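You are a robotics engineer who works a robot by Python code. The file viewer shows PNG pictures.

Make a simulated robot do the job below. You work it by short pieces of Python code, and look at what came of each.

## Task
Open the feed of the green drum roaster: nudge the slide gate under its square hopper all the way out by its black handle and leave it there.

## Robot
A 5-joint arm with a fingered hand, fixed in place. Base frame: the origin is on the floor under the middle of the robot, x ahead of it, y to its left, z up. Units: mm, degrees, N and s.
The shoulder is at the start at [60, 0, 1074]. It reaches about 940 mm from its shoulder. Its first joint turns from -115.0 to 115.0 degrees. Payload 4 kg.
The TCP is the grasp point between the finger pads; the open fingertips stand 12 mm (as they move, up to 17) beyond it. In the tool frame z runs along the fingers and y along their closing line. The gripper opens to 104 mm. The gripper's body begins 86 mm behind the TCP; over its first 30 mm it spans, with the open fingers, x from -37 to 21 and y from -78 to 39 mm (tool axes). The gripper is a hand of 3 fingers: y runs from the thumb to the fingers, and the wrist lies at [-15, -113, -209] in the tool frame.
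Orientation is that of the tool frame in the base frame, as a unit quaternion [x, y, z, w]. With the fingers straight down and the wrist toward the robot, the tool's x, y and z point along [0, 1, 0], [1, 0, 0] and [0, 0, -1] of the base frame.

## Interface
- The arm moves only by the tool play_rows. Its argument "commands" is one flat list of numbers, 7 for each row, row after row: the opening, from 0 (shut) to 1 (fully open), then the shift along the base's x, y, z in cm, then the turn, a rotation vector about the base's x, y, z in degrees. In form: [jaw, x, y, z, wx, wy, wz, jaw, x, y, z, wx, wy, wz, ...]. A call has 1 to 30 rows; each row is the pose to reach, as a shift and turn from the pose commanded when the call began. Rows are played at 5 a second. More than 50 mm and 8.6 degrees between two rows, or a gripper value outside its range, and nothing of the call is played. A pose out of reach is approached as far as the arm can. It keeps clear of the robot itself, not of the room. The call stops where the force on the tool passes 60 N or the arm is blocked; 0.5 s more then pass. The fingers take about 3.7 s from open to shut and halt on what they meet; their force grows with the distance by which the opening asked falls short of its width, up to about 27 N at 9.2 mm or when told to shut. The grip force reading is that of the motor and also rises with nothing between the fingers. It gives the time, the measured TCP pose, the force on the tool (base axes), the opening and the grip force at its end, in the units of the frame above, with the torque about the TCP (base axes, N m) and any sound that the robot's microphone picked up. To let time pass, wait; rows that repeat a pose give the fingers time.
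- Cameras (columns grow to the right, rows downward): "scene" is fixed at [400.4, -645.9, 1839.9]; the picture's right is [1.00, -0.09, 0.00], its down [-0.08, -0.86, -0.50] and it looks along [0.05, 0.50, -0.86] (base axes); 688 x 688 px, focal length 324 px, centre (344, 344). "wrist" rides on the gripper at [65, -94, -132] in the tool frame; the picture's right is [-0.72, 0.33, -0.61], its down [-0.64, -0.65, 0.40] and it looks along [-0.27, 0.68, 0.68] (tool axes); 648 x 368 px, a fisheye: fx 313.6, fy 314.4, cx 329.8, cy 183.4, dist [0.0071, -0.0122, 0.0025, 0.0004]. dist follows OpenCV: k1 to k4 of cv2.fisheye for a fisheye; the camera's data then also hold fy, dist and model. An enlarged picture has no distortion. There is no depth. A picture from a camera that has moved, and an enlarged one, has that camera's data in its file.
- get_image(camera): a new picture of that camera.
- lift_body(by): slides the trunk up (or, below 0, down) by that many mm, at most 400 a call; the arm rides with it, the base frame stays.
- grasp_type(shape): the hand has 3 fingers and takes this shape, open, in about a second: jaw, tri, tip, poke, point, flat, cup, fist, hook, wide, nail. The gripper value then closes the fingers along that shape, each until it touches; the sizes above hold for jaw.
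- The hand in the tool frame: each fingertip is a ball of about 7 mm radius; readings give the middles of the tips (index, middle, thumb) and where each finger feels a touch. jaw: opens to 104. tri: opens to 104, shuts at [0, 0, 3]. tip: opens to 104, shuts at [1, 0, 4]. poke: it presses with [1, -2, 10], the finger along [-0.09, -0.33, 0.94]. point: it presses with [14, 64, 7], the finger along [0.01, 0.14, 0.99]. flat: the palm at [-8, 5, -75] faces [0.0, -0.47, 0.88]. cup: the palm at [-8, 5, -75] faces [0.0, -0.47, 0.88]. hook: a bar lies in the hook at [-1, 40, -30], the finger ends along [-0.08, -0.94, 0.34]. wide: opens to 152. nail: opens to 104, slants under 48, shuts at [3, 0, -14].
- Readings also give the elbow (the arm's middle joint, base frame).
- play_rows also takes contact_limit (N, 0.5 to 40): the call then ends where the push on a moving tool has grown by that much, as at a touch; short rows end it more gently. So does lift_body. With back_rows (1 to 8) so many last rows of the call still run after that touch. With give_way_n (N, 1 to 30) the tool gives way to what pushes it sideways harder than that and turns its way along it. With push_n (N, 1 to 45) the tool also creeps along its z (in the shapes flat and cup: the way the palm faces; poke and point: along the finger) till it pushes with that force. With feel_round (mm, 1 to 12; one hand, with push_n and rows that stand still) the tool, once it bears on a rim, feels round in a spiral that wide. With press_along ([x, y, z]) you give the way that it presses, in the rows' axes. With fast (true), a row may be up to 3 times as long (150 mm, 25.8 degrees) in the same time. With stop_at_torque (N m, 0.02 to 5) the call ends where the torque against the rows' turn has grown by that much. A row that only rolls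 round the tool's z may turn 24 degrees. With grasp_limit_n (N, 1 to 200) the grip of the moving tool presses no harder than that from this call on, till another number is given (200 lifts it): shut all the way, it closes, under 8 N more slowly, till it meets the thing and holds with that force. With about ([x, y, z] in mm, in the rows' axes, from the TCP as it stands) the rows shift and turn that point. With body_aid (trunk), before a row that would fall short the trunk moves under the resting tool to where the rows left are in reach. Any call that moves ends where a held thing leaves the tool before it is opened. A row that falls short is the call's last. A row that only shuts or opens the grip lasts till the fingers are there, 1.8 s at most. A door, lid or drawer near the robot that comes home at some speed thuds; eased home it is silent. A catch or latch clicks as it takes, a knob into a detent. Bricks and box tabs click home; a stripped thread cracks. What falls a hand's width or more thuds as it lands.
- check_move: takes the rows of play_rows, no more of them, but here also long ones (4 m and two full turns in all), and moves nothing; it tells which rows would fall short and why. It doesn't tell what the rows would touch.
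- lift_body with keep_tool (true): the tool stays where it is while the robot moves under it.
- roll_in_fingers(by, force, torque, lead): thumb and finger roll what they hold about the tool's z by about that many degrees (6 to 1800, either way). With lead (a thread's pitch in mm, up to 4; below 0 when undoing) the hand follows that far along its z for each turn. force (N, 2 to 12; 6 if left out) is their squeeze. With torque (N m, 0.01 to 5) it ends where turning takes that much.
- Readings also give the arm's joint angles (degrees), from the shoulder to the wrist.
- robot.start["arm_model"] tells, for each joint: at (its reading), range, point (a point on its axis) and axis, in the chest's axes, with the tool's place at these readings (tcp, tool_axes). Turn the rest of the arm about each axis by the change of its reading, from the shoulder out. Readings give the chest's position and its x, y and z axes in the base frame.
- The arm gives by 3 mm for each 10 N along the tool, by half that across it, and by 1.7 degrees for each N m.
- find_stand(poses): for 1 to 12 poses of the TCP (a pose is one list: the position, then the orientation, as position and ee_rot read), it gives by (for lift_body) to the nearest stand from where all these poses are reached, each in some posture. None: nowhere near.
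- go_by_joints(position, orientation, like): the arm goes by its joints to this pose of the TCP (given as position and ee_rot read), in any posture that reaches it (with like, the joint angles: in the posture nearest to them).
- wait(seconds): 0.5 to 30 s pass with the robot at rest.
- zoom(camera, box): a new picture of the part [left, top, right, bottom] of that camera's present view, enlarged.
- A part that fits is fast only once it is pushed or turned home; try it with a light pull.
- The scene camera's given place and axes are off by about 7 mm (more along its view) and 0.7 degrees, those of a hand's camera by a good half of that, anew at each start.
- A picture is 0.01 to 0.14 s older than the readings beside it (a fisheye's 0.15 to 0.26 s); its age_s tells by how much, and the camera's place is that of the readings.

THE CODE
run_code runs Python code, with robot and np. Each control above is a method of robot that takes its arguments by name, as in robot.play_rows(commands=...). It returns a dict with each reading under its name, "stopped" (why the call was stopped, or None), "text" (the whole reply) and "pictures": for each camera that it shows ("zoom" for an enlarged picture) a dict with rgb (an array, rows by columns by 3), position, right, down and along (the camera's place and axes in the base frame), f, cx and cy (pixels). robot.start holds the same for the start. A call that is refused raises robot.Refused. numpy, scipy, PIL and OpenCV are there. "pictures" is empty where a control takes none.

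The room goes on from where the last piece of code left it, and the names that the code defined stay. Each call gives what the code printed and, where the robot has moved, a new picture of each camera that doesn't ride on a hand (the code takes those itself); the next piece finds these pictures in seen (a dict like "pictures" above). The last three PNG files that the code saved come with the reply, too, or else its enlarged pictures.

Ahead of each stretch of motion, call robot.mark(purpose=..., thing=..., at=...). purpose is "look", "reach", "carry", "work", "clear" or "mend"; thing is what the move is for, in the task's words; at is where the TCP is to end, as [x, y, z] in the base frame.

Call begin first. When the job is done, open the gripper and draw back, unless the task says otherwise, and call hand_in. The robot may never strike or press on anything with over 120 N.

Request:
begin()

```text
The code runs in /workdir/runs/start0.
clock: 0.0
position: [683.1, 8.7, 1340.1]
ee_rot: [0.708, 0.706, -0.001, 0.001]
force: [0.6, 0.6, 0.2]
moment: [-0.01, 0.0, 0.02]
finger_gap: 103.8
finger_force: 0.1
shape: jaw
fingertips: [[6.6, 58.8, 2.6], [-11.4, 59.1, 3.8], [-0.2, -58.8, 1.7]]
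joint angles: [0.5, 38.0, 0.0, 17.7, 0.0, 87.3, -0.4]
elbow: [297.1, -1.4, 1317.9]
trunk travel left (down, up): [-587.0, 403.0]
chest position: [-0.2, 0.6, 1074.7]
chest axes: [[1.0, 0.0, 0.0], [0.0, 1.0, -0.0001], [0.0, 0.0001, 1.0]]
at 0 s; pictures: scene
```

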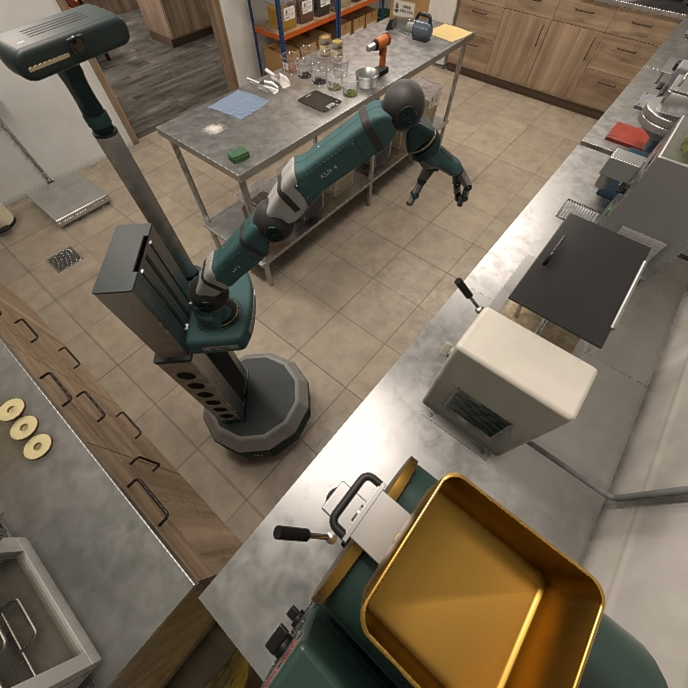

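```python
import json
for k,v in robot.start.items():
    if k not in('pictures',): print(k, v)
p=robot.start['pictures']['scene']
print({k:v for k,v in p.items() if k!='rgb'})
z1=robot.zoom(camera='scene',box=[260,430,460,630])
z2=robot.zoom(camera='scene',box=[200,360,688,688])
w=robot.get_image(camera='wrist')
from PIL import Image
Image.fromarray(z1['pictures']['zoom']['rgb']).save('z1.png')
Image.fromarray(z2['pictures']['zoom']['rgb']).save('z2.png')
Image.fromarray(w['pictures']['wrist']['rgb']).save('w.png')
print({k:v for k,v in w['pictures']['wrist'].items() if k!='rgb'})
print({k:v for k,v in z1['pictures']['zoom'].items() if k!='rgb'})
```

```text
stopped None
text clock: 0.0
position: [683.1, 8.7, 1340.1]
ee_rot: [0.708, 0.706, -0.001, 0.001]
force: [0.6, 0.6, 0.2]
moment: [-0.01, 0.0, 0.02]
finger_gap: 103.8
finger_force: 0.1
shape: jaw
fingertips: [[6.6, 58.8, 2.6], [-11.4, 59.1, 3.8], [-0.2, -58.8, 1.7]]
joint angles: [0.5, 38.0, 0.0, 17.7, 0.0, 87.3, -0.4]
elbow: [297.1, -1.4, 1317.9]
trunk travel left (down, up): [-587.0, 403.0]
chest position: [-0.2, 0.6, 1074.7]
chest axes: [[1.0, 0.0, 0.0], [0.0, 1.0, -0.0001], [0.0, 0.0001, 1.0]]
clock 0.0
position [683.1, 8.7, 1340.1]
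ee_rot [0.708, 0.706, -0.001, 0.001]
force [0.6, 0.6, 0.2]
moment [-0.01, 0.0, 0.02]
finger_gap 103.8
finger_force 0.1
shape jaw
fingertips [[6.6, 58.8, 2.6], [-11.4, 59.1, 3.8], [-0.2, -58.8, 1.7]]
joint angles [0.5, 38.0, 0.0, 17.7, 0.0, 87.3, -0.4]
elbow [297.1, -1.4, 1317.9]
trunk travel left (down, up) [-587.0, 403.0]
chest position [-0.2, 0.6, 1074.7]
chest axes [[1.0, 0.0, 0.0], [0.0, 1.0, -0.0001], [0.0, 0.0001, 1.0]]
arm_model {'at': [0.49, 37.96, 0.0, 17.7, 0.0, 87.34, -0.4], 'range': [[-112.0, 112.0], [-18.0, 155.0], [0.0, 0.0], [2.0, 147.0], [0.0, 0.0], [-115.0, 115.0], [-172.0, 172.0]], 'point': [[60.0, -0.1, -99.9], [59.9, -0.1, 0.1], [122.6, -0.6, 80.3], [298.1, -2.1, 244.7], [370.7, -2.7, 339.5], [569.8, -4.5, 475.6], [612.0, -4.8, 419.7]], 'axis': [[0.0, 0.0001, -1.0], [0.0085, 1.0, 0.0001], [0.0, 0.0, 0.0], [0.0085, 1.0, 0.0001], [0.0, 0.0, 0.0], [0.0085, 1.0, 0.0001], [0.6019, -0.0051, -0.7986]], 'slides': [False, False, False, False, False, False, False], 'tcp': [683.4, 9.5, 266.3], 'tool_axes': [[0.003, 1.0, -0.0041], [1.0, -0.003, 0.0001], [0.0, -0.0041, -1.0]]}
{'position': array([ 400.4, -645.9, 1839.9]), 'right': array([ 0.9958, -0.0921,  0.    ]), 'down': array([-0.0795, -0.8596, -0.5047]), 'along': array([ 0.0465,  0.5025, -0.8633]), 'f': 324.0, 'cx': 344.0, 'cy': 344.0, 'age_s': 0.107}
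{'position': array([ 591.3,   74. , 1473.6]), 'right': array([ 0.3238, -0.7165,  0.6179]), 'down': array([-0.654 , -0.6415, -0.4011]), 'along': array([ 0.6837, -0.2742, -0.6762]), 'f': 313.6, 'cx': 329.8, 'cy': 183.4, 'fy': 314.4, 'dist': array([ 0.0071, -0.0122,  0.0025,  0.0004]), 'model': 'fisheye', 'age_s': 0.233}
{'position': array([ 400.4, -645.9, 1839.9]), 'right': array([ 0.9958, -0.0921,  0.    ]), 'down': array([-0.0795, -0.8596, -0.5047]), 'along': array([ 0.0465,  0.5025, -0.8633]), 'f': 1114.5, 'cx': 289.0, 'cy': -295.8, 'age_s': 0.107}
at 0 s; pictures: z1.png, z2.png, w.png
```

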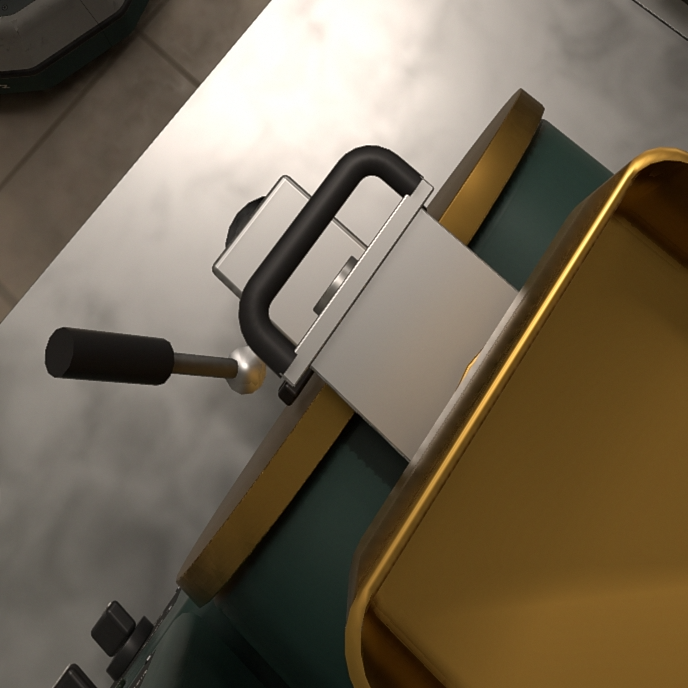

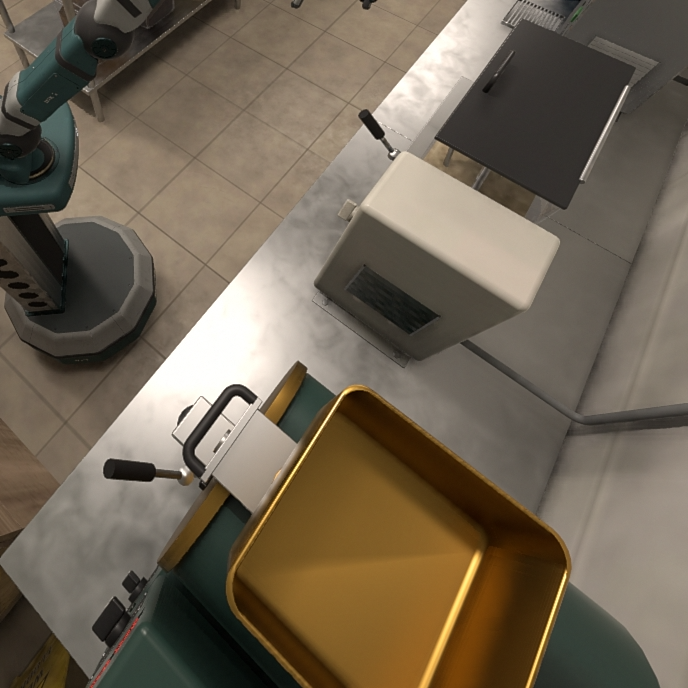

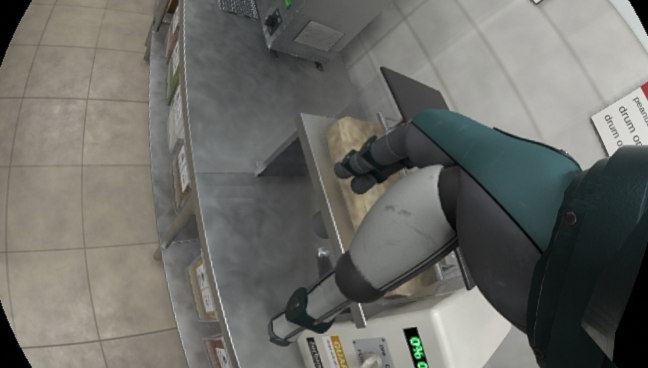

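```python
def ray(p,u,v):
    if p.get('model')=='fisheye':
        import cv2
        K=np.array([[p['f'],0,p['cx']],[0,p['fy'],p['cy']],[0,0,1.]])
        x,y=cv2.fisheye.undistortPoints(np.array([[[u,v]]],float),K,np.array(p['dist'],float))[0,0]
    else:
        x=(u-p['cx'])/p['f'];y=(v-p['cy'])/p['f']
    d=np.array(p['right'])*x+np.array(p['down'])*y+np.array(p['along'])
    return np.array(p['position'],float),d/np.linalg.norm(d)
def atz(p,u,v,z):
    o,d=ray(p,u,v);return o+d*(z-o[2])/d[2]
Z=z1['pictures']['zoom']
for z in (1200,1300,1350,1400):
    print(z)
    for n,uv in dict(hA=(368,157),hB=(253,318),fA=(430,183),fB=(285,385),pA=(424,209),pB=(313,369),pA2=(519,291),pB2=(410,461),lev=(60,352),ball=(247,370)).items():
        print('  ',n,atz(Z,*uv,z).round(0))
S=robot.start['pictures']['scene']
print('counter',[atz(S,*uv,900).round(0) for uv in[(200,597),(580,146),(400,360)]])
z3=robot.zoom(camera='scene',box=[305,455,420,570])
Image.fromarray(z3['pictures']['zoom']['rgb']).save('z3.png')
z4=robot.zoom(camera='scene',box=[360,60,520,220])
Image.fromarray(z4['pictures']['zoom']['rgb']).save('z4.png')
z5=robot.zoom(camera='scene',box=[240,548,380,688])
Image.fromarray(z5['pictures']['zoom']['rgb']).save('z5.png')
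```

```text
1200
   hA [ 451. -558. 1200.]
   hB [ 384. -628. 1200.]
   fA [ 482. -574. 1200.]
   fB [ 397. -658. 1200.]
   pA [ 477. -586. 1200.]
   pB [ 412. -653. 1200.]
   pA2 [ 520. -628. 1200.]
   pB2 [ 454. -694. 1200.]
   lev [ 287. -634. 1200.]
   ball [ 379. -650. 1200.]
1300
   hA [ 443. -572. 1300.]
   hB [ 386. -631. 1300.]
   fA [ 470. -585. 1300.]
   fB [ 398. -656. 1300.]
   pA [ 465. -595. 1300.]
   pB [ 410. -652. 1300.]
   pA2 [ 501. -631. 1300.]
   pB2 [ 445. -687. 1300.]
   lev [ 305. -636. 1300.]
   ball [ 383. -649. 1300.]
1350
   hA [ 439. -579. 1350.]
   hB [ 388. -632. 1350.]
   fA [ 463. -591. 1350.]
   fB [ 398. -655. 1350.]
   pA [ 459. -600. 1350.]
   pB [ 409. -651. 1350.]
   pA2 [ 492. -632. 1350.]
   pB2 [ 441. -683. 1350.]
   lev [ 314. -637. 1350.]
   ball [ 384. -649. 1350.]
1400
   hA [ 435. -585. 1400.]
   hB [ 389. -634. 1400.]
   fA [ 457. -596. 1400.]
   fB [ 398. -654. 1400.]
   pA [ 453. -605. 1400.]
   pB [ 408. -651. 1400.]
   pA2 [ 482. -634. 1400.]
   pB2 [ 437. -679. 1400.]
   lev [ 323. -638. 1400.]
   ball [ 386. -649. 1400.]
counter [array([  58., -741.,  900.]), array([1790.,  981.,  900.]), array([ 628., -176.,  900.])]
at 0 s; pictures: z3.png, z4.png, z5.png
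```

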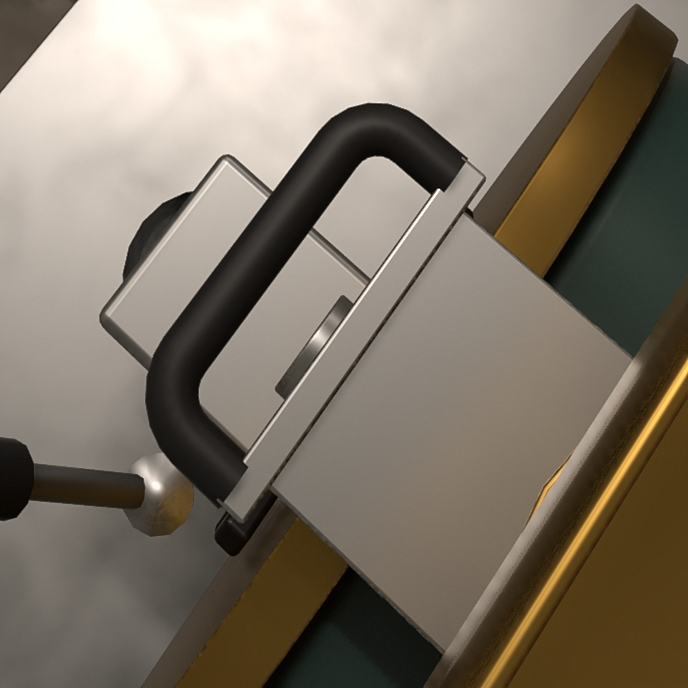

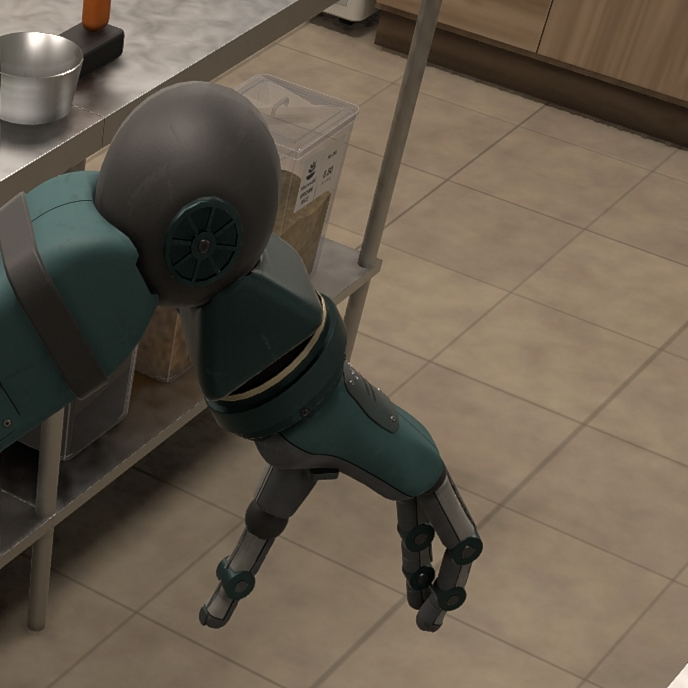

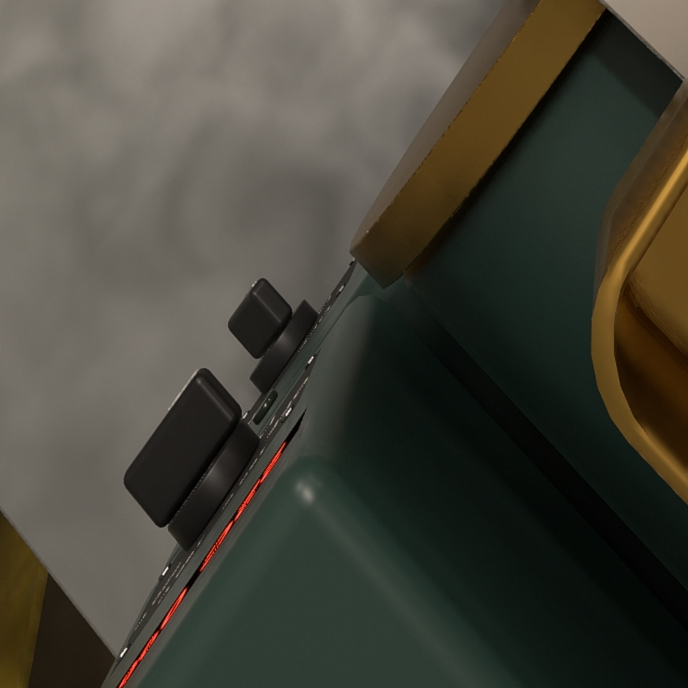

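```python
from scipy.spatial.transform import Rotation as R
from scipy.optimize import least_squares, brentq
AM=robot.start['arm_model']
R0=np.array(AM['tool_axes']).T
a_tool=R0.T@np.array(AM['axis'][6]); w_tool=R0.T@(np.array(AM['point'][5])-np.array(AM['tcp']))
print(a_tool,w_tool)
SH=np.array([59.8,0.5])
Rd=np.array([[0,1,0],[1,0,0],[0,0,-1.]]).T
def orient(P,tilt,roll):
    # tilt: degrees that the tool z leans forward from straight down; roll about the wrist axis
    Rl=R.from_euler('y',-tilt,degrees=True).as_matrix()@Rd@R.from_rotvec(np.radians(roll)*a_tool/np.linalg.norm(a_tool)).as_matrix()
    off=-(Rl@w_tool)[1]
    d=np.array(P[:2])-SH
    psi=np.arctan2(d[1],d[0])-np.arcsin(off/np.linalg.norm(d))
    return R.from_euler('z',psi).as_matrix()@Rl
cmdP=np.array(robot.start['position']);cmdR=R.from_quat(robot.start['ee_rot']).as_matrix()
print(R.from_matrix(orient(cmdP,0,0)).as_quat())
def mkrows(poses):
    out=[]
    for j,P,Rm in poses:
        out+=[float(j),*((np.array(P)-cmdP)/10),*R.from_matrix(Rm@cmdR.T).as_rotvec(degrees=True)]
    return [float(x) for x in out]
Z3=z3['pictures']['zoom']
for z in (1320,1390):
    a=atz(Z3,466,210,z);b=atz(Z3,633,356,z);c=atz(Z3,273,487,z);d=atz(Z3,443,652,z)
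    print('edges',np.degrees(np.arctan2(*(a-b)[1::-1])),np.degrees(np.arctan2(*(c-d)[1::-1])),np.degrees(np.arctan2(*(a-c)[1::-1])),np.linalg.norm(a-c))
for z in (1500,1600):
    print('hopper',[atz(S,*uv,z).round(0) for uv in[(447,472),(360,618),(606,590)]])
for z in (1150,1250,1300):
    print('white',[atz(S,*uv,z).round(0) for uv in[(458,281),(485,308),(452,350)]])
print([atz(S,*uv,900).round(0) for uv in[(424,402),(497,455)]])
def sweep(n=22):
    r0=np.linalg.norm(cmdP[:2]-SH);a0=np.arctan2(*(cmdP[:2]-SH)[::-1])
    r1=565;a1=np.radians(-59.5);z1_=1450
    ps=[]
    for i in range(1,n+1):
        t=i/n;s=t*t*(3-2*t);s=0.35*t+0.65*s
        s2=1-(1-s)**2
        r=r0+(r1-r0)*s2;a=a0+(a1-a0)*s
        P=np.array([SH[0]+r*np.cos(a),SH[1]+r*np.sin(a),cmdP[2]+(z1_-cmdP[2])*s2])
        ps.append((1-0.6*t,P,orient(P,35*s,0)))
    return ps
ps=sweep()
rows=mkrows(ps)
print(np.array(rows).reshape(-1,7).round(1))
print(robot.check_move(commands=rows)['text'])
```

```text
[-2.0040000e-05  6.0183544e-01  7.9862091e-01] [ -15.19893 -113.53707 -209.2426 ]
[0.71106598 0.70312529 0.         0.        ]
edges 134.61096639383518 134.6280307764237 45.3375032807559 75.75852063806786
edges 134.6109663938352 134.62803077642374 45.33750328075592 65.55829666294814
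hopper [array([ 506., -603., 1500.]), array([ 408., -706., 1500.]), array([ 616., -707., 1500.])]
hopper [array([ 475., -616., 1600.]), array([ 406., -688., 1600.]), array([ 553., -689., 1600.])]
white [array([ 772.,  -71., 1150.]), array([ 818., -169., 1150.]), array([ 698., -285., 1150.])]
white [array([ 718., -155., 1250.]), array([ 758., -238., 1250.]), array([ 655., -338., 1250.])]
white [array([ 691., -196., 1300.]), array([ 727., -273., 1300.]), array([ 634., -364., 1300.])]
[array([ 675., -325.,  900.]), array([ 844., -497.,  900.])]
[[  1.   -0.2  -1.3   0.4   0.1  -0.7  -1.7]
 [  0.9  -0.6  -3.1   1.    0.1  -1.6  -3.3]
 [  0.9  -1.1  -5.2   1.7   0.   -2.8  -5.4]
 [  0.9  -1.7  -7.7   2.5  -0.1  -4.2  -7.7]
 [  0.9  -2.5 -10.5   3.3  -0.4  -5.8 -10.4]
 [  0.8  -3.6 -13.5   4.2  -0.7  -7.5 -13.4]
 [  0.8  -4.8 -16.6   5.1  -1.2  -9.3 -16.6]
 [  0.8  -6.3 -19.8   5.9  -1.8 -11.2 -19.9]
 [  0.8  -7.9 -23.    6.8  -2.6 -13.2 -23.4]
 [  0.7  -9.8 -26.2   7.5  -3.5 -15.1 -26.9]
 [  0.7 -11.8 -29.2   8.2  -4.6 -17.1 -30.4]
 [  0.7 -14.  -32.2   8.9  -5.8 -19.  -34. ]
 [  0.6 -16.3 -35.    9.4  -7.1 -20.9 -37.4]
 [  0.6 -18.6 -37.6   9.8  -8.5 -22.7 -40.8]
 [  0.6 -21.  -39.9  10.2  -9.9 -24.4 -44. ]
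 [  0.6 -23.3 -42.1  10.5 -11.4 -25.9 -47. ]
 [  0.5 -25.6 -43.9  10.7 -12.9 -27.3 -49.8]
 [  0.5 -27.7 -45.6  10.8 -14.3 -28.5 -52.3]
 [  0.5 -29.6 -46.9  10.9 -15.7 -29.6 -54.4]
 [  0.5 -31.3 -48.   11.  -16.8 -30.5 -56.3]
 [  0.4 -32.6 -48.9  11.  -17.8 -31.1 -57.8]
 [  0.4 -33.7 -49.5  11.  -18.5 -31.6 -58.9]]
every row is in reach
fingertips at the last pose, as now bent (base frame): [[376.0, -526.0, 1481.0], [362.0, -535.0, 1481.0], [324.0, -444.0, 1415.0]]
at 0 s; pictures: scene
```

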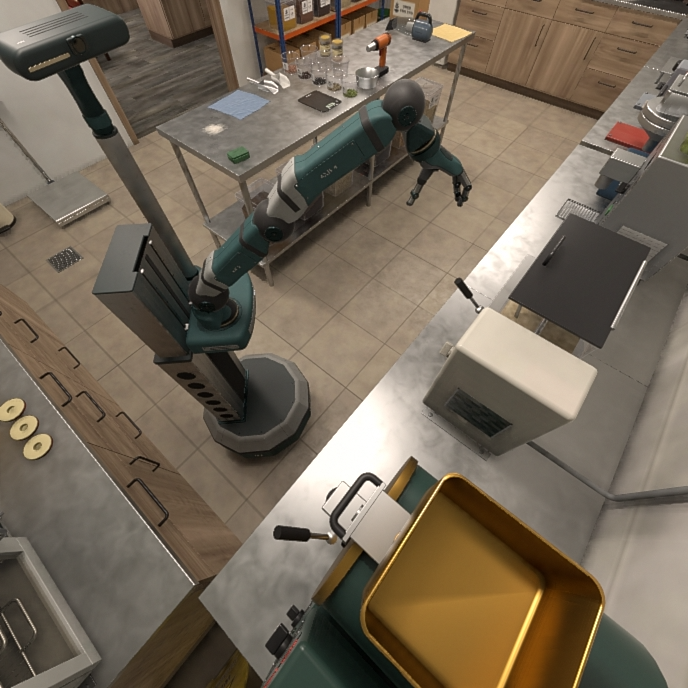

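```python
robot.mark(purpose='reach',thing='black handle of the slide gate',at=[float(x) for x in ps[-1][1]])
r=robot.play_rows(commands=rows)
print(r['text'])
cmdP,cmdR=ps[-1][1],ps[-1][2]
print(cmdP,R.from_matrix(cmdR).as_quat())
w1=robot.get_image(camera='wrist')['pictures']['wrist']
Image.fromarray(w1['rgb']).resize((1296,736),Image.LANCZOS).save('w.png')
print({k:v for k,v in w1.items() if k!='rgb'})
```

```text
clock: 4.9
position: [346.3, -484.9, 1450.9]
ee_rot: [0.923, 0.239, 0.076, 0.29]
force: [-0.7, -0.3, 0.1]
moment: [0.01, -0.03, -0.02]
finger_gap: 40.6
finger_force: 0.1
shape: jaw
fingertips: [[5.8, 25.6, 4.0], [-11.0, 28.9, 4.0], [0.4, -26.2, 2.8]]
joint angles: [60.9, -2.4, 0.0, 74.8, 0.0, 35.6, 0.1]
elbow: [70.6, -19.3, 1413.2]
joints allow a turn about the tool's z of: [0.0, 0.0]
trunk travel left (down, up): [-587.0, 403.0]
chest position: [-0.3, 0.5, 1074.7]
chest axes: [[1.0, 0.0, 0.0], [0.0, 1.0, 0.0], [0.0, 0.0, 1.0]]
[ 346.55917507 -486.32047565 1450.        ] [0.92342521 0.23845736 0.07518532 0.29115485]
{'position': array([ 329.9, -320. , 1505.9]), 'right': array([-0.6694, -0.278 ,  0.6888]), 'down': array([-0.707 , -0.046 , -0.7057]), 'along': array([ 0.2279, -0.9595, -0.1657]), 'f': 313.6, 'cx': 329.8, 'cy': 183.4, 'fy': 314.4, 'dist': array([ 0.0071, -0.0122,  0.0025,  0.0004]), 'model': 'fisheye', 'age_s': 0.222}
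at 5 s; pictures: scene, w.png
```

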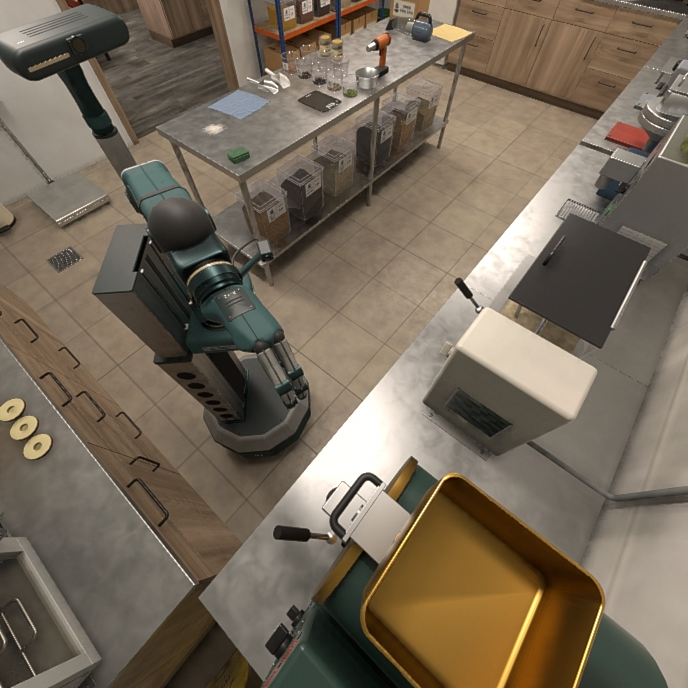

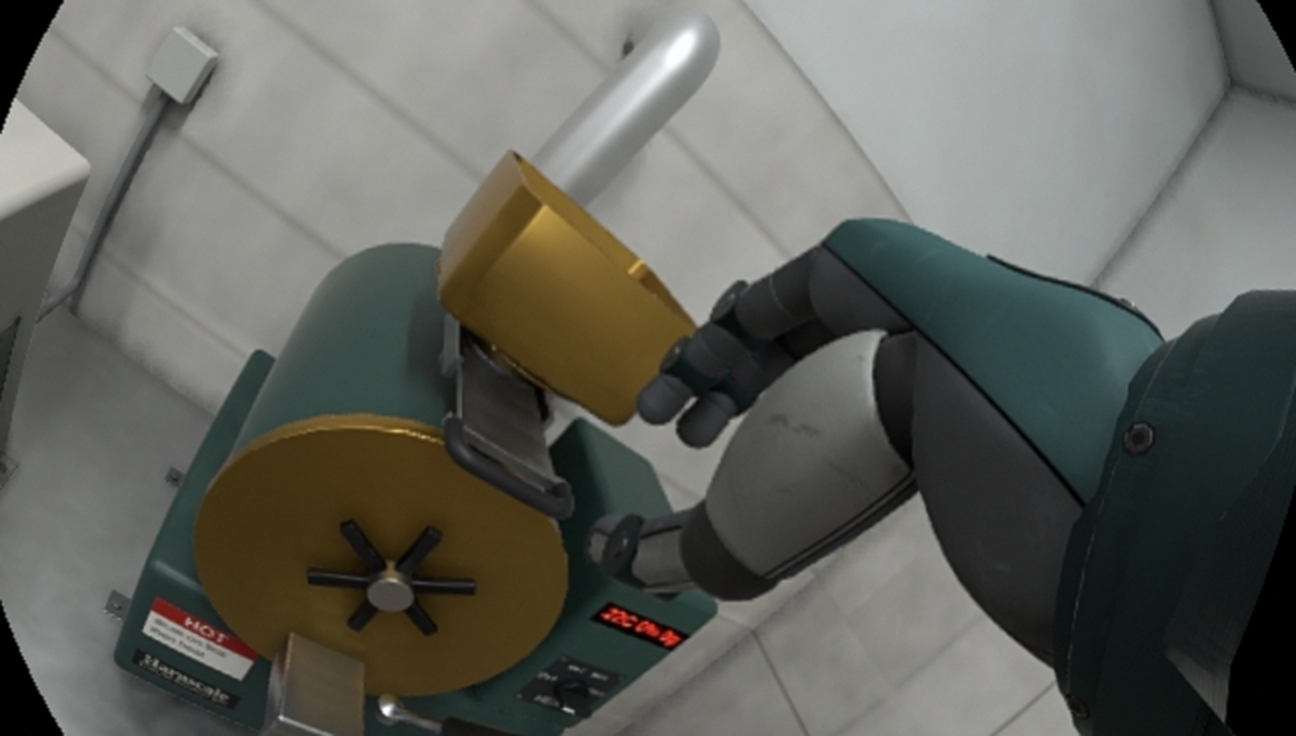

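```python
wz=robot.zoom(camera='wrist',box=[190,150,320,280])['pictures']['zoom']
Image.fromarray(wz['rgb']).save('wz.png')
print(wz['rgb'].shape,{k:v for k,v in wz.items() if k!='rgb'})
wz2=robot.zoom(camera='wrist',box=[60,60,368,368])['pictures']['zoom']
Image.fromarray(wz2['rgb']).save('wz2.png')
sz=robot.zoom(camera='scene',box=[235,310,350,425])['pictures']['zoom']
Image.fromarray(sz['rgb']).save('sz.png')
```

```text
(648, 648, 3) {'position': array([ 329.9, -320. , 1505.9]), 'right': array([-0.6694, -0.278 ,  0.6888]), 'down': array([-0.707 , -0.046 , -0.7057]), 'along': array([ 0.2279, -0.9595, -0.1657]), 'f': 1398.7, 'cx': 691.6, 'cy': 165.4, 'age_s': 0.222}
at 5 s; pictures: wz.png, wz2.png, sz.png
```

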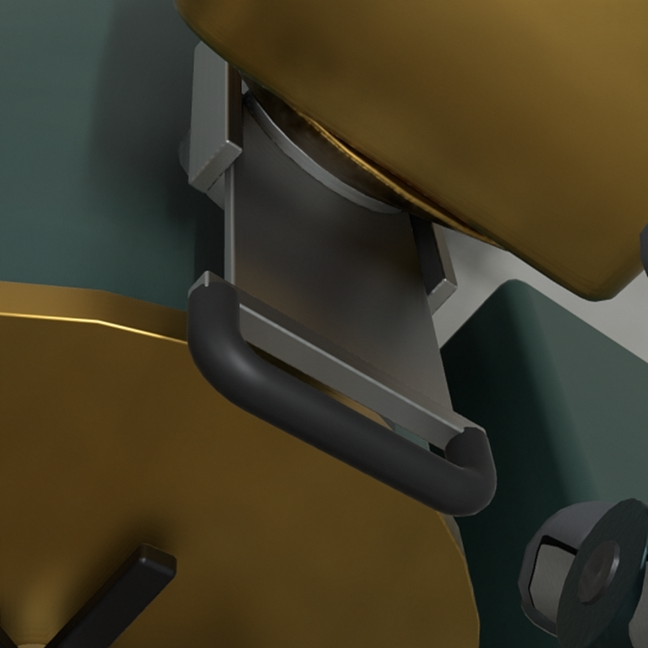

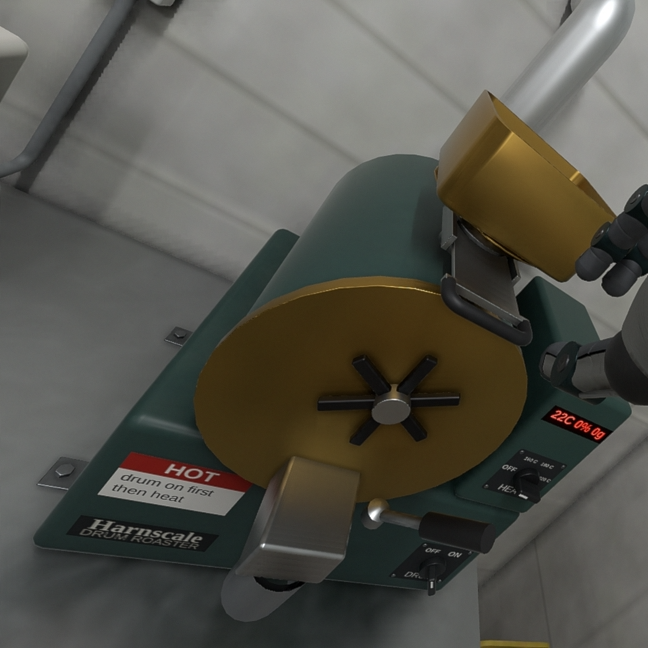

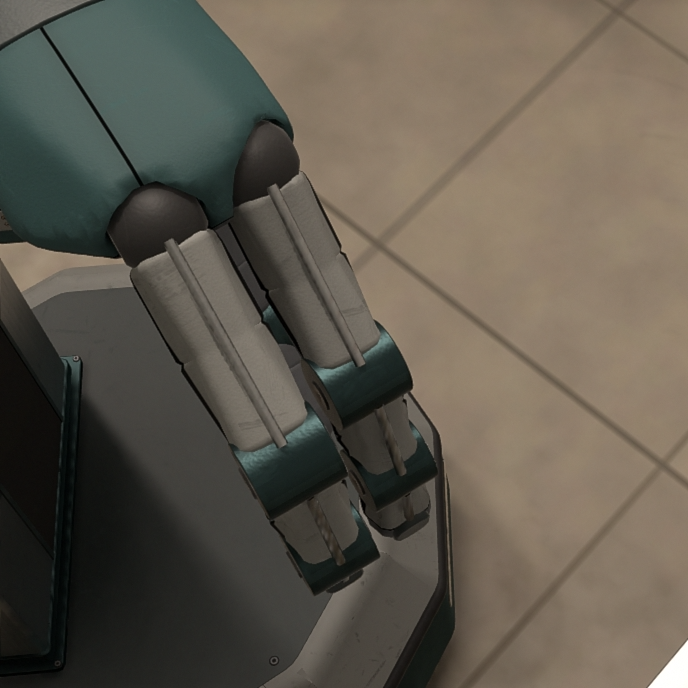

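```python
def tri(rs):
    A=np.zeros((3,3));b=np.zeros(3)
    for o,d in rs:
        M=np.eye(3)-np.outer(d,d);A+=M;b+=M@o
    X=np.linalg.solve(A,b)
    return X,[round(float(np.linalg.norm(np.cross(X-o,d))),1) for o,d in rs]
def proj(p,X):
    d=np.array(X)-p['position'];x,y,z=d@p['right'],d@p['down'],d@p['along']
    if p.get('model')=='fisheye':
        rr=np.hypot(x,y);th=np.arctan2(rr,z);k=p['dist'];td=th*(1+k[0]*th**2+k[1]*th**4+k[2]*th**6+k[3]*th**8)
        return np.array([p['cx']+p['f']*td*x/rr,p['cy']+p['fy']*td*y/rr])
    return np.array([p['cx']+p['f']*x/z,p['cy']+p['f']*y/z])
pts=dict(stripA=((485,178),(207,271)),stripB=((241,524),(484,429)),bendA=((372,130),(228,370)),bendB=((173,395),(468,490)),ball=None)
for n,v in pts.items():
    if v: print(n,*tri([ray(Z3,*v[0]),ray(wz,*v[1])]))
print('ball',*tri([ray(Z3,160,494),ray(wz2,377,513)]))
print('levtip',*tri([ray(Z,60,352),ray(wz2,488,538)]))
print('hub',*tri([ray(Z3,308,343),ray(wz2,393,411)]))
print('hopper corner',*tri([ray(S,447,474),ray(wz2,487,91)]))
P=np.array(r['position']);Rm=R.from_quat(r['ee_rot']).as_matrix()
for t in r['fingertips']:
    X=P+Rm@np.array(t);print(X.round(1),proj(sz,X).round(0),(2*proj(w1,X)).round(0))
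P=np.array(robot.start['position']);Rm=R.from_quat(robot.start['ee_rot']).as_matrix()
for t in robot.start['fingertips']:
    X=P+Rm@np.array(t);print(X.round(1),proj(z4['pictures']['zoom'],X).round(0))
wz3=robot.zoom(camera='wrist',box=[275,150,415,300])['pictures']['zoom']
from PIL import ImageDraw
def overlay(p,pts,name):
    im=Image.fromarray(p['rgb']).copy();dr=ImageDraw.Draw(im)
    for X,rad,c in pts:
        u,v=proj(p,X);s=rad*p['f']/((np.array(X)-p['position'])@p['along'])
        dr.ellipse([u-s,v-s,u+s,v+s],outline=c)
    im.save(name)
def tips(r):
    P=np.array(r['position']);Rm=R.from_quat(r['ee_rot']).as_matrix()
    return [P+Rm@np.array(t) for t in r['fingertips']]
overlay(wz3,[(X,7,'red') for X in tips(r)],'a.png')
overlay(sz,[(X,7,'red') for X in tips(r)],'b.png')
overlay(z4['pictures']['zoom'],[(X,7,'red') for X in tips(robot.start)],'c.png')
```

```text
stripA [ 461.00766843 -594.83184613 1360.7257925 ] [2.0, 2.0]
stripB [ 400.6888313  -656.1238917  1360.47157631] [0.4, 0.4]
bendA [ 436.40332547 -581.84760335 1356.7944374 ] [2.6, 2.6]
bendB [ 387.9485183  -630.94732362 1358.17493946] [0.7, 0.7]
ball [ 374.8280859  -650.90425605 1122.521187  ] [1.8, 1.8]
levtip [ 291.58620581 -634.22233156 1220.85541013] [0.5, 0.5]
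hub [ 422.46464312 -617.99571672 1230.87927911] [1.6, 1.6]
hopper corner [ 522.53603045 -595.82875316 1477.67857219] [11.0, 11.0]
[ 362.7 -502.4 1462.3] [404. 547.] [655. 420.]
[ 349.3 -513.  1464.1] [337. 599.] [697. 445.]
[ 337.  -467.3 1433.6] [300. 454.] [607. 573.]
[ 741.9   15.1 1337.5] [429. 612.]
[ 742.2   -2.9 1336.3] [437. 635.]
[ 624.3    8.7 1338.4] [225. 631.]
at 5 s; pictures: a.png, b.png, c.png
```

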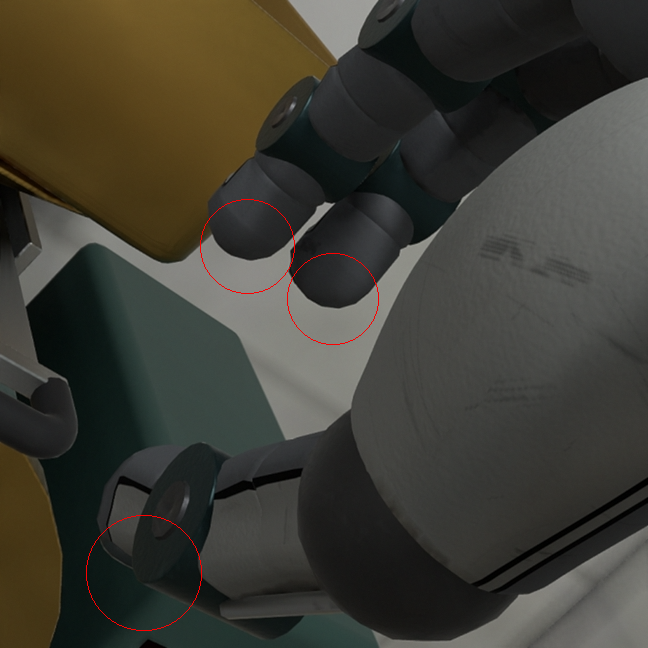

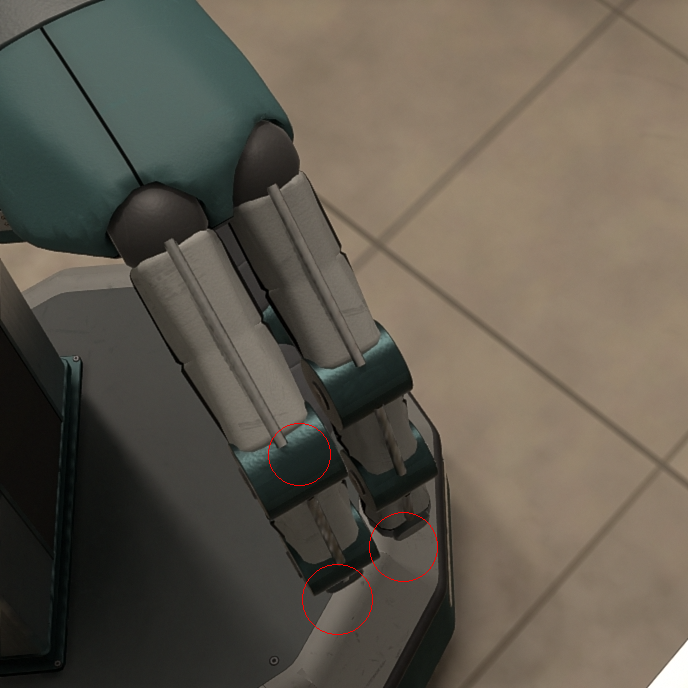

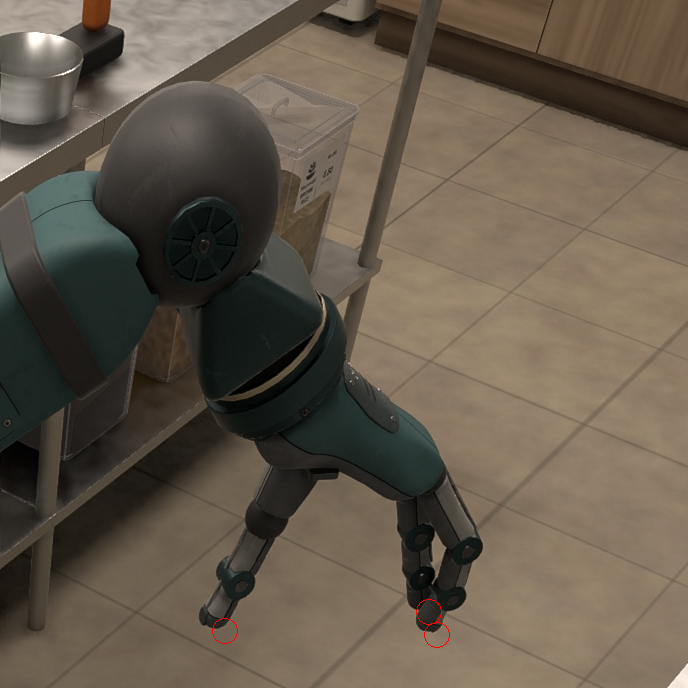

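```python
ti,e1=tri([ray(sz,397,507),ray(wz3,253,217)]);tm,e2=tri([ray(sz,328,560),ray(wz3,336,265)])
print(ti,e1,tm,e2,[x.round(1) for x in tips(r)])
out=np.array([np.cos(np.radians(135)),np.sin(np.radians(135)),0]);bar=np.array([out[1],-out[0],0])
zb=1357
for n,uv,z in [('bar outer',(240,230),zb),('bar inner',(281,262),zb),('strip front',(342,326),1361),('postA in',(415,172),zb),('postB in',(218,438),zb),('hopper rim',(590,510),1478),('disc',(545,110),1270)]:
    X=atz(Z3,*uv,z);print(n,X.round(1),round(X@out,1),round(X@bar,1))
G=(atz(Z3,281,262,zb)+atz(Z3,342,326,zb))/2
G+=bar*((atz(Z3,415,172,zb)@bar+atz(Z3,218,438,zb)@bar)/2-G@bar)
print('gap centre',G)
P=np.array(r['position']);Rm=R.from_quat(r['ee_rot']).as_matrix()
tv=[Rm.T@(x-P) for x in(ti,tm)];print(tv)
tmid=(tv[0]+tv[1])/2
def tcp_for(T,tilt,roll):
    P=np.array(T,float)
    for _ in range(6):
        Rm=orient(P,tilt,roll);P=T-Rm@tmid
    return P,Rm
for roll in (0,-5,-10,5):
    P1,R1=tcp_for(G+[0,0,35],33,roll)
    print(roll,P1.round(1),[((P1+R1@t-G)@np.array([out,bar,[0,0,1]]).T).round(1) for t in tv+[np.array(x) for x in r['fingertips']]])
overlay(Z3,[(G,7,'red')],'a.png');overlay(wz,[(G,7,'red')],'b.png')
```

```text
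[ 362.96698625 -495.61715915 1467.60957603] [0.9, 0.9] [ 350.09206259 -506.42903343 1469.69312716] [1.8, 1.8] [array([ 362.7, -502.4, 1462.3]), array([ 349.3, -513. , 1464.1]), array([ 337. , -467.3, 1433.6])]
bar outer [ 406.2 -599.4 1357. ] -711.1 -136.6
bar inner [ 414.8 -606.8 1357. ] -722.4 -135.7
strip front [ 426.8 -621.  1361. ] -740.9 -137.4
postA in [ 447.6 -590.9 1357. ] -734.3 -101.4
postB in [ 397.6 -639.8 1357. ] -733.6 -171.3
hopper rim [ 456.6 -656.8 1478. ] -787.3 -141.5
disc [ 494.  -568.6 1270. ] -751.4 -52.8
gap centre [ 420.96150684 -613.74739832 1357.        ]
[array([ 9.38981026, 23.87533865, -3.69533887]), array([-7.11265068, 27.70427294, -3.59779222])]
0 [ 410.4 -597.1 1374.9] [array([-0.7,  8.4, 34. ]), array([ 0.7, -8.4, 36. ]), array([-5.1,  3.4, 28.5]), array([ -3.2, -13.5,  30.3]), array([38.8, 10.2,  1.3])]
-5 [ 408.7 -598.2 1375.1] [array([-0.4,  8.3, 33.3]), array([ 0.4, -8.3, 36.7]), array([-4.9,  3. , 28.1]), array([ -3.5, -13.8,  31.3]), array([39.8,  6.4,  1.5])]
-10 [ 407.  -599.3 1375.4] [array([-0.1,  8.1, 32.7]), array([ 0.1, -8.1, 37.3]), array([-4.6,  2.6, 27.8]), array([ -3.9, -13.9,  32.3]), array([40.7,  2.5,  2. ])]
5 [ 412.2 -596.2 1374.9] [array([-1. ,  8.4, 34.7]), array([ 1. , -8.4, 35.3]), array([-5.4,  3.7, 28.9]), array([ -2.9, -13.2,  29.3]), array([37.6, 14.1,  1.4])]
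at 5 s; pictures: a.png, b.png
```

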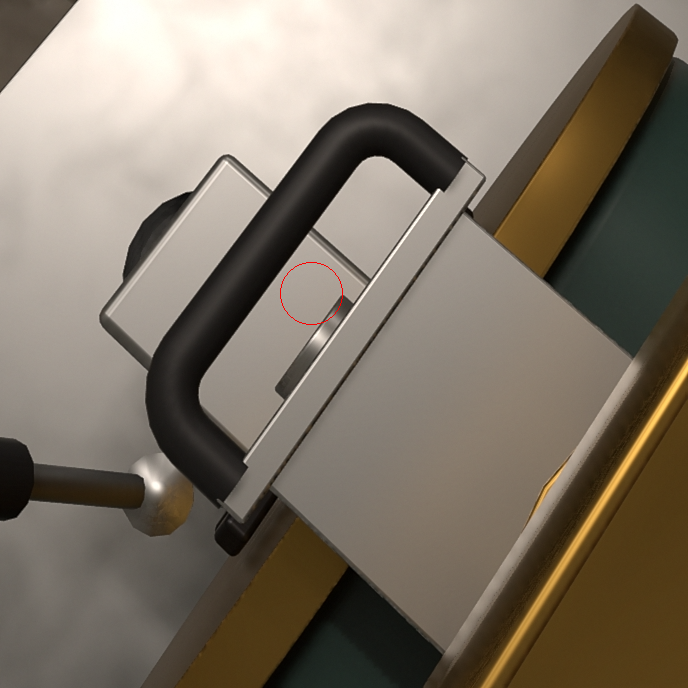

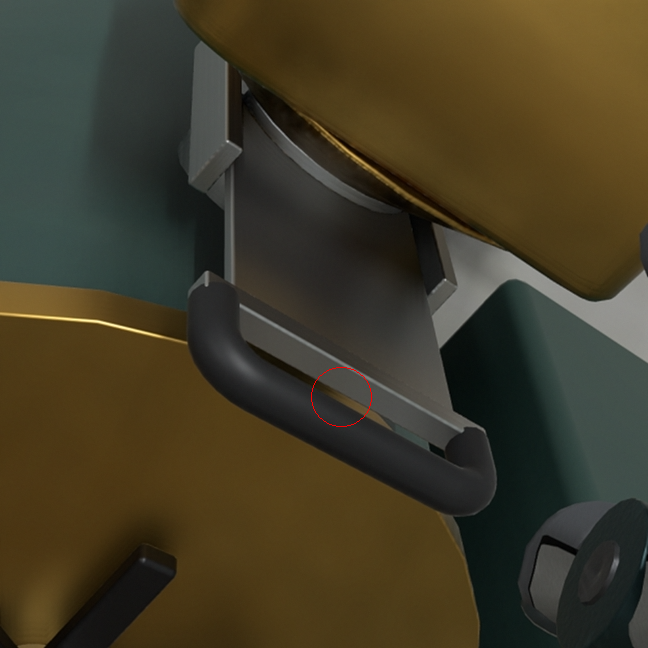

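```python
B=G+15*out-np.array([0.5,6.7,5.4])
TILT,ROLL=50,-9
Rg=orient(B,TILT,ROLL)
print('bar in tool',Rg.T@bar)
Pst=B-35*Rg[:,2]
def ease(t): return 0.35*t+0.65*t*t*(3-2*t)
n=9;ps=[]
for i in range(1,n+1):
    s=ease(i/n);P=cmdP+(Pst-cmdP)*s
    ps.append((0.4,P,orient(P,35+(TILT-35)*s,ROLL*s)))
rows=mkrows(ps)
c=robot.check_move(commands=rows);print(c['text'])
if 'every row is in reach' in c['text']:
    robot.mark(purpose='reach',thing='black handle of the slide gate',at=[float(x) for x in Pst])
    r=robot.play_rows(commands=rows);print(r['text'])
    cmdP,cmdR=ps[-1][1],ps[-1][2];print(cmdP,R.from_matrix(cmdR).as_quat())
    wz4=robot.zoom(camera='wrist',box=[220,150,390,320])['pictures']['zoom']
    sz4=robot.zoom(camera='scene',box=[295,435,410,550])['pictures']['zoom']
    ov=[(X,7,'red') for X in tips(r)]+[(B+bar*k,5.6,'yellow') for k in(-20,0,20)]
    overlay(wz4,ov,'a.png');overlay(sz4,ov,'b.png')
```

```text
bar in tool [ 0.95197121 -0.05623029 -0.30098003]
every row is in reach
fingertips at the last pose, as now bent (base frame): [[417.0, -597.0, 1390.0], [404.0, -606.0, 1394.0], [390.0, -573.0, 1352.0]]
clock: 7.1
position: [400.2, -584.6, 1373.5]
ee_rot: [0.865, 0.266, 0.038, 0.424]
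force: [0.1, 1.0, -0.1]
moment: [-0.01, 0.01, -0.03]
finger_gap: 42.6
finger_force: 0.0
shape: jaw
fingertips: [[6.1, 28.2, 2.8], [-11.0, 28.9, 4.0], [-0.7, -29.2, 2.7]]
joint angles: [60.7, 8.3, 0.0, 84.8, 0.0, -0.1, -9.1]
elbow: [103.2, -73.7, 1403.9]
joints allow a turn about the tool's z of: [0.0, 0.0]
trunk travel left (down, up): [-587.0, 403.0]
chest position: [-0.2, 0.3, 1074.7]
chest axes: [[1.0, 0.0, -0.0001], [0.0, 1.0, 0.0002], [0.0001, -0.0002, 1.0]]
[ 399.70449003 -584.79263029 1373.83866987] [0.86472877 0.26446065 0.03968667 0.42512314]
at 7 s; pictures: scene, a.png, b.png
```

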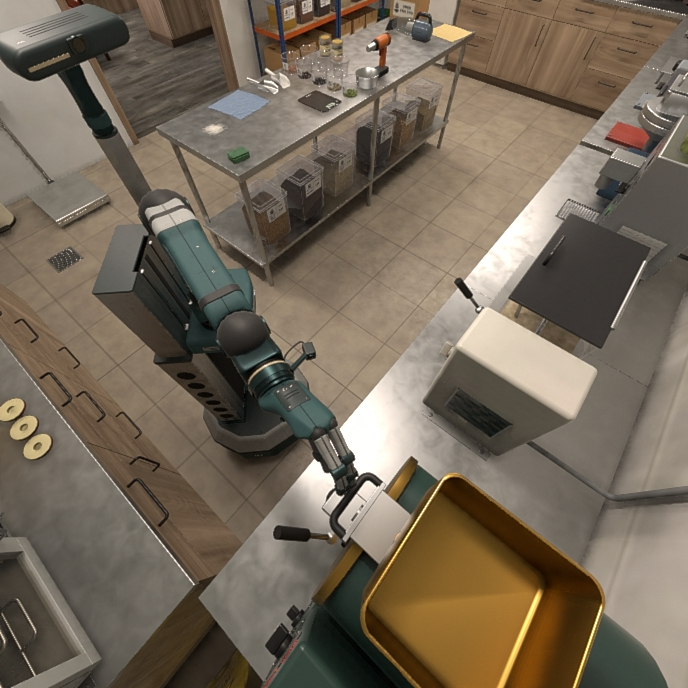

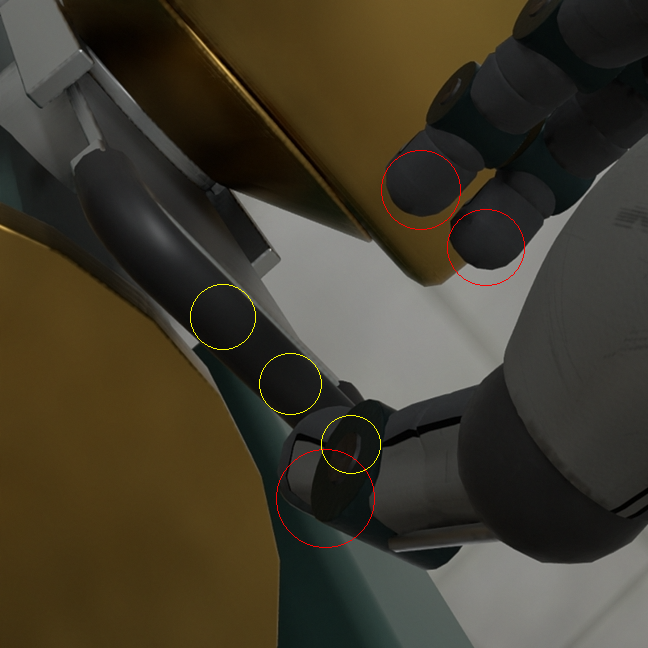

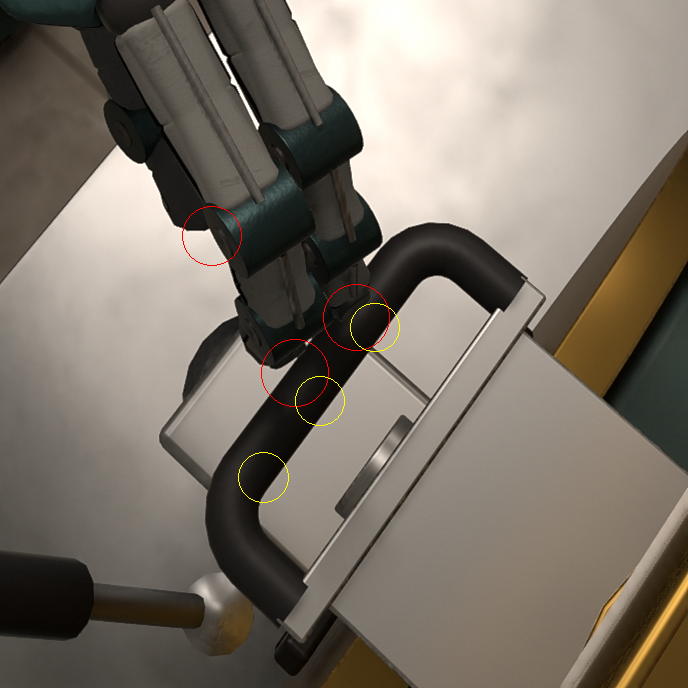

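```python
Pg=B+0.5*Rg[:,2]
n=5;ps=[]
for i in range(1,n+1):
    s=ease(i/n);P=cmdP+(Pg-cmdP)*s
    ps.append((0.4-0.13*i/n,P,orient(P,TILT,ROLL)))
robot.mark(purpose='reach',thing='black handle of the slide gate',at=[float(x) for x in Pg])
r=robot.play_rows(commands=mkrows(ps),contact_limit=6);print(r['text'])
if r['stopped'] is None:
    cmdP,cmdR=ps[-1][1],ps[-1][2]
    r=robot.play_rows(commands=[0,0,0,0,0,0,0],grasp_limit_n=20);print(r['text'])
wz5=robot.zoom(camera='wrist',box=[240,140,410,310])['pictures']['zoom']
sz5=robot.zoom(camera='scene',box=[295,435,410,550])['pictures']['zoom']
ov=[(X,7,'red') for X in tips(r)]
overlay(wz5,ov,'a.png');overlay(sz5,ov,'b.png')
```

```text
clock: 9.0
position: [410.1, -609.7, 1351.3]
ee_rot: [0.865, 0.263, 0.038, 0.425]
force: [-0.2, -0.1, 0.5]
moment: [-0.01, 0.01, 0.0]
finger_gap: 27.9
finger_force: 0.1
shape: jaw
fingertips: [[6.0, 20.3, 4.7], [-10.6, 21.0, 3.6], [-0.3, -20.4, 2.4]]
joint angles: [60.9, 13.1, 0.0, 81.9, 0.0, -2.0, -9.1]
elbow: [112.4, -100.1, 1396.0]
joints allow a turn about the tool's z of: [0.0, 0.0]
trunk travel left (down, up): [-587.0, 403.0]
chest position: [-0.3, 0.5, 1074.7]
chest axes: [[1.0, 0.0, 0.0], [0.0, 1.0, 0.0], [0.0, 0.0, 1.0]]
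clock: 10.7
position: [407.0, -608.1, 1356.6]
ee_rot: [0.865, 0.261, 0.038, 0.426]
force: [-2.9, 4.9, 6.5]
mean force: [-0.5, 0.56, 2.25]
moment: [0.03, 0.01, 0.01]
finger_gap: 1.5
finger_force: 14.4
shape: jaw
fingertips: [[4.4, 4.9, 3.5], [-10.6, 3.3, 1.0], [-1.7, -3.4, 1.0]]
touch: [[4.0, 2.9, 6.3], -, [0.0, -3.4, 6.0]]
joint angles: [61.0, 12.8, 0.0, 82.0, 0.0, -1.9, -8.9]
elbow: [113.0, -95.3, 1395.8]
joints allow a turn about the tool's z of: [0.0, 0.0]
trunk travel left (down, up): [-587.0, 403.0]
chest position: [-1.1, 1.1, 1074.3]
chest axes: [[1.0, -0.0001, 0.0005], [0.0001, 1.0, -0.0014], [-0.0005, 0.0014, 1.0]]
at 11 s; pictures: scene, a.png, b.png
```

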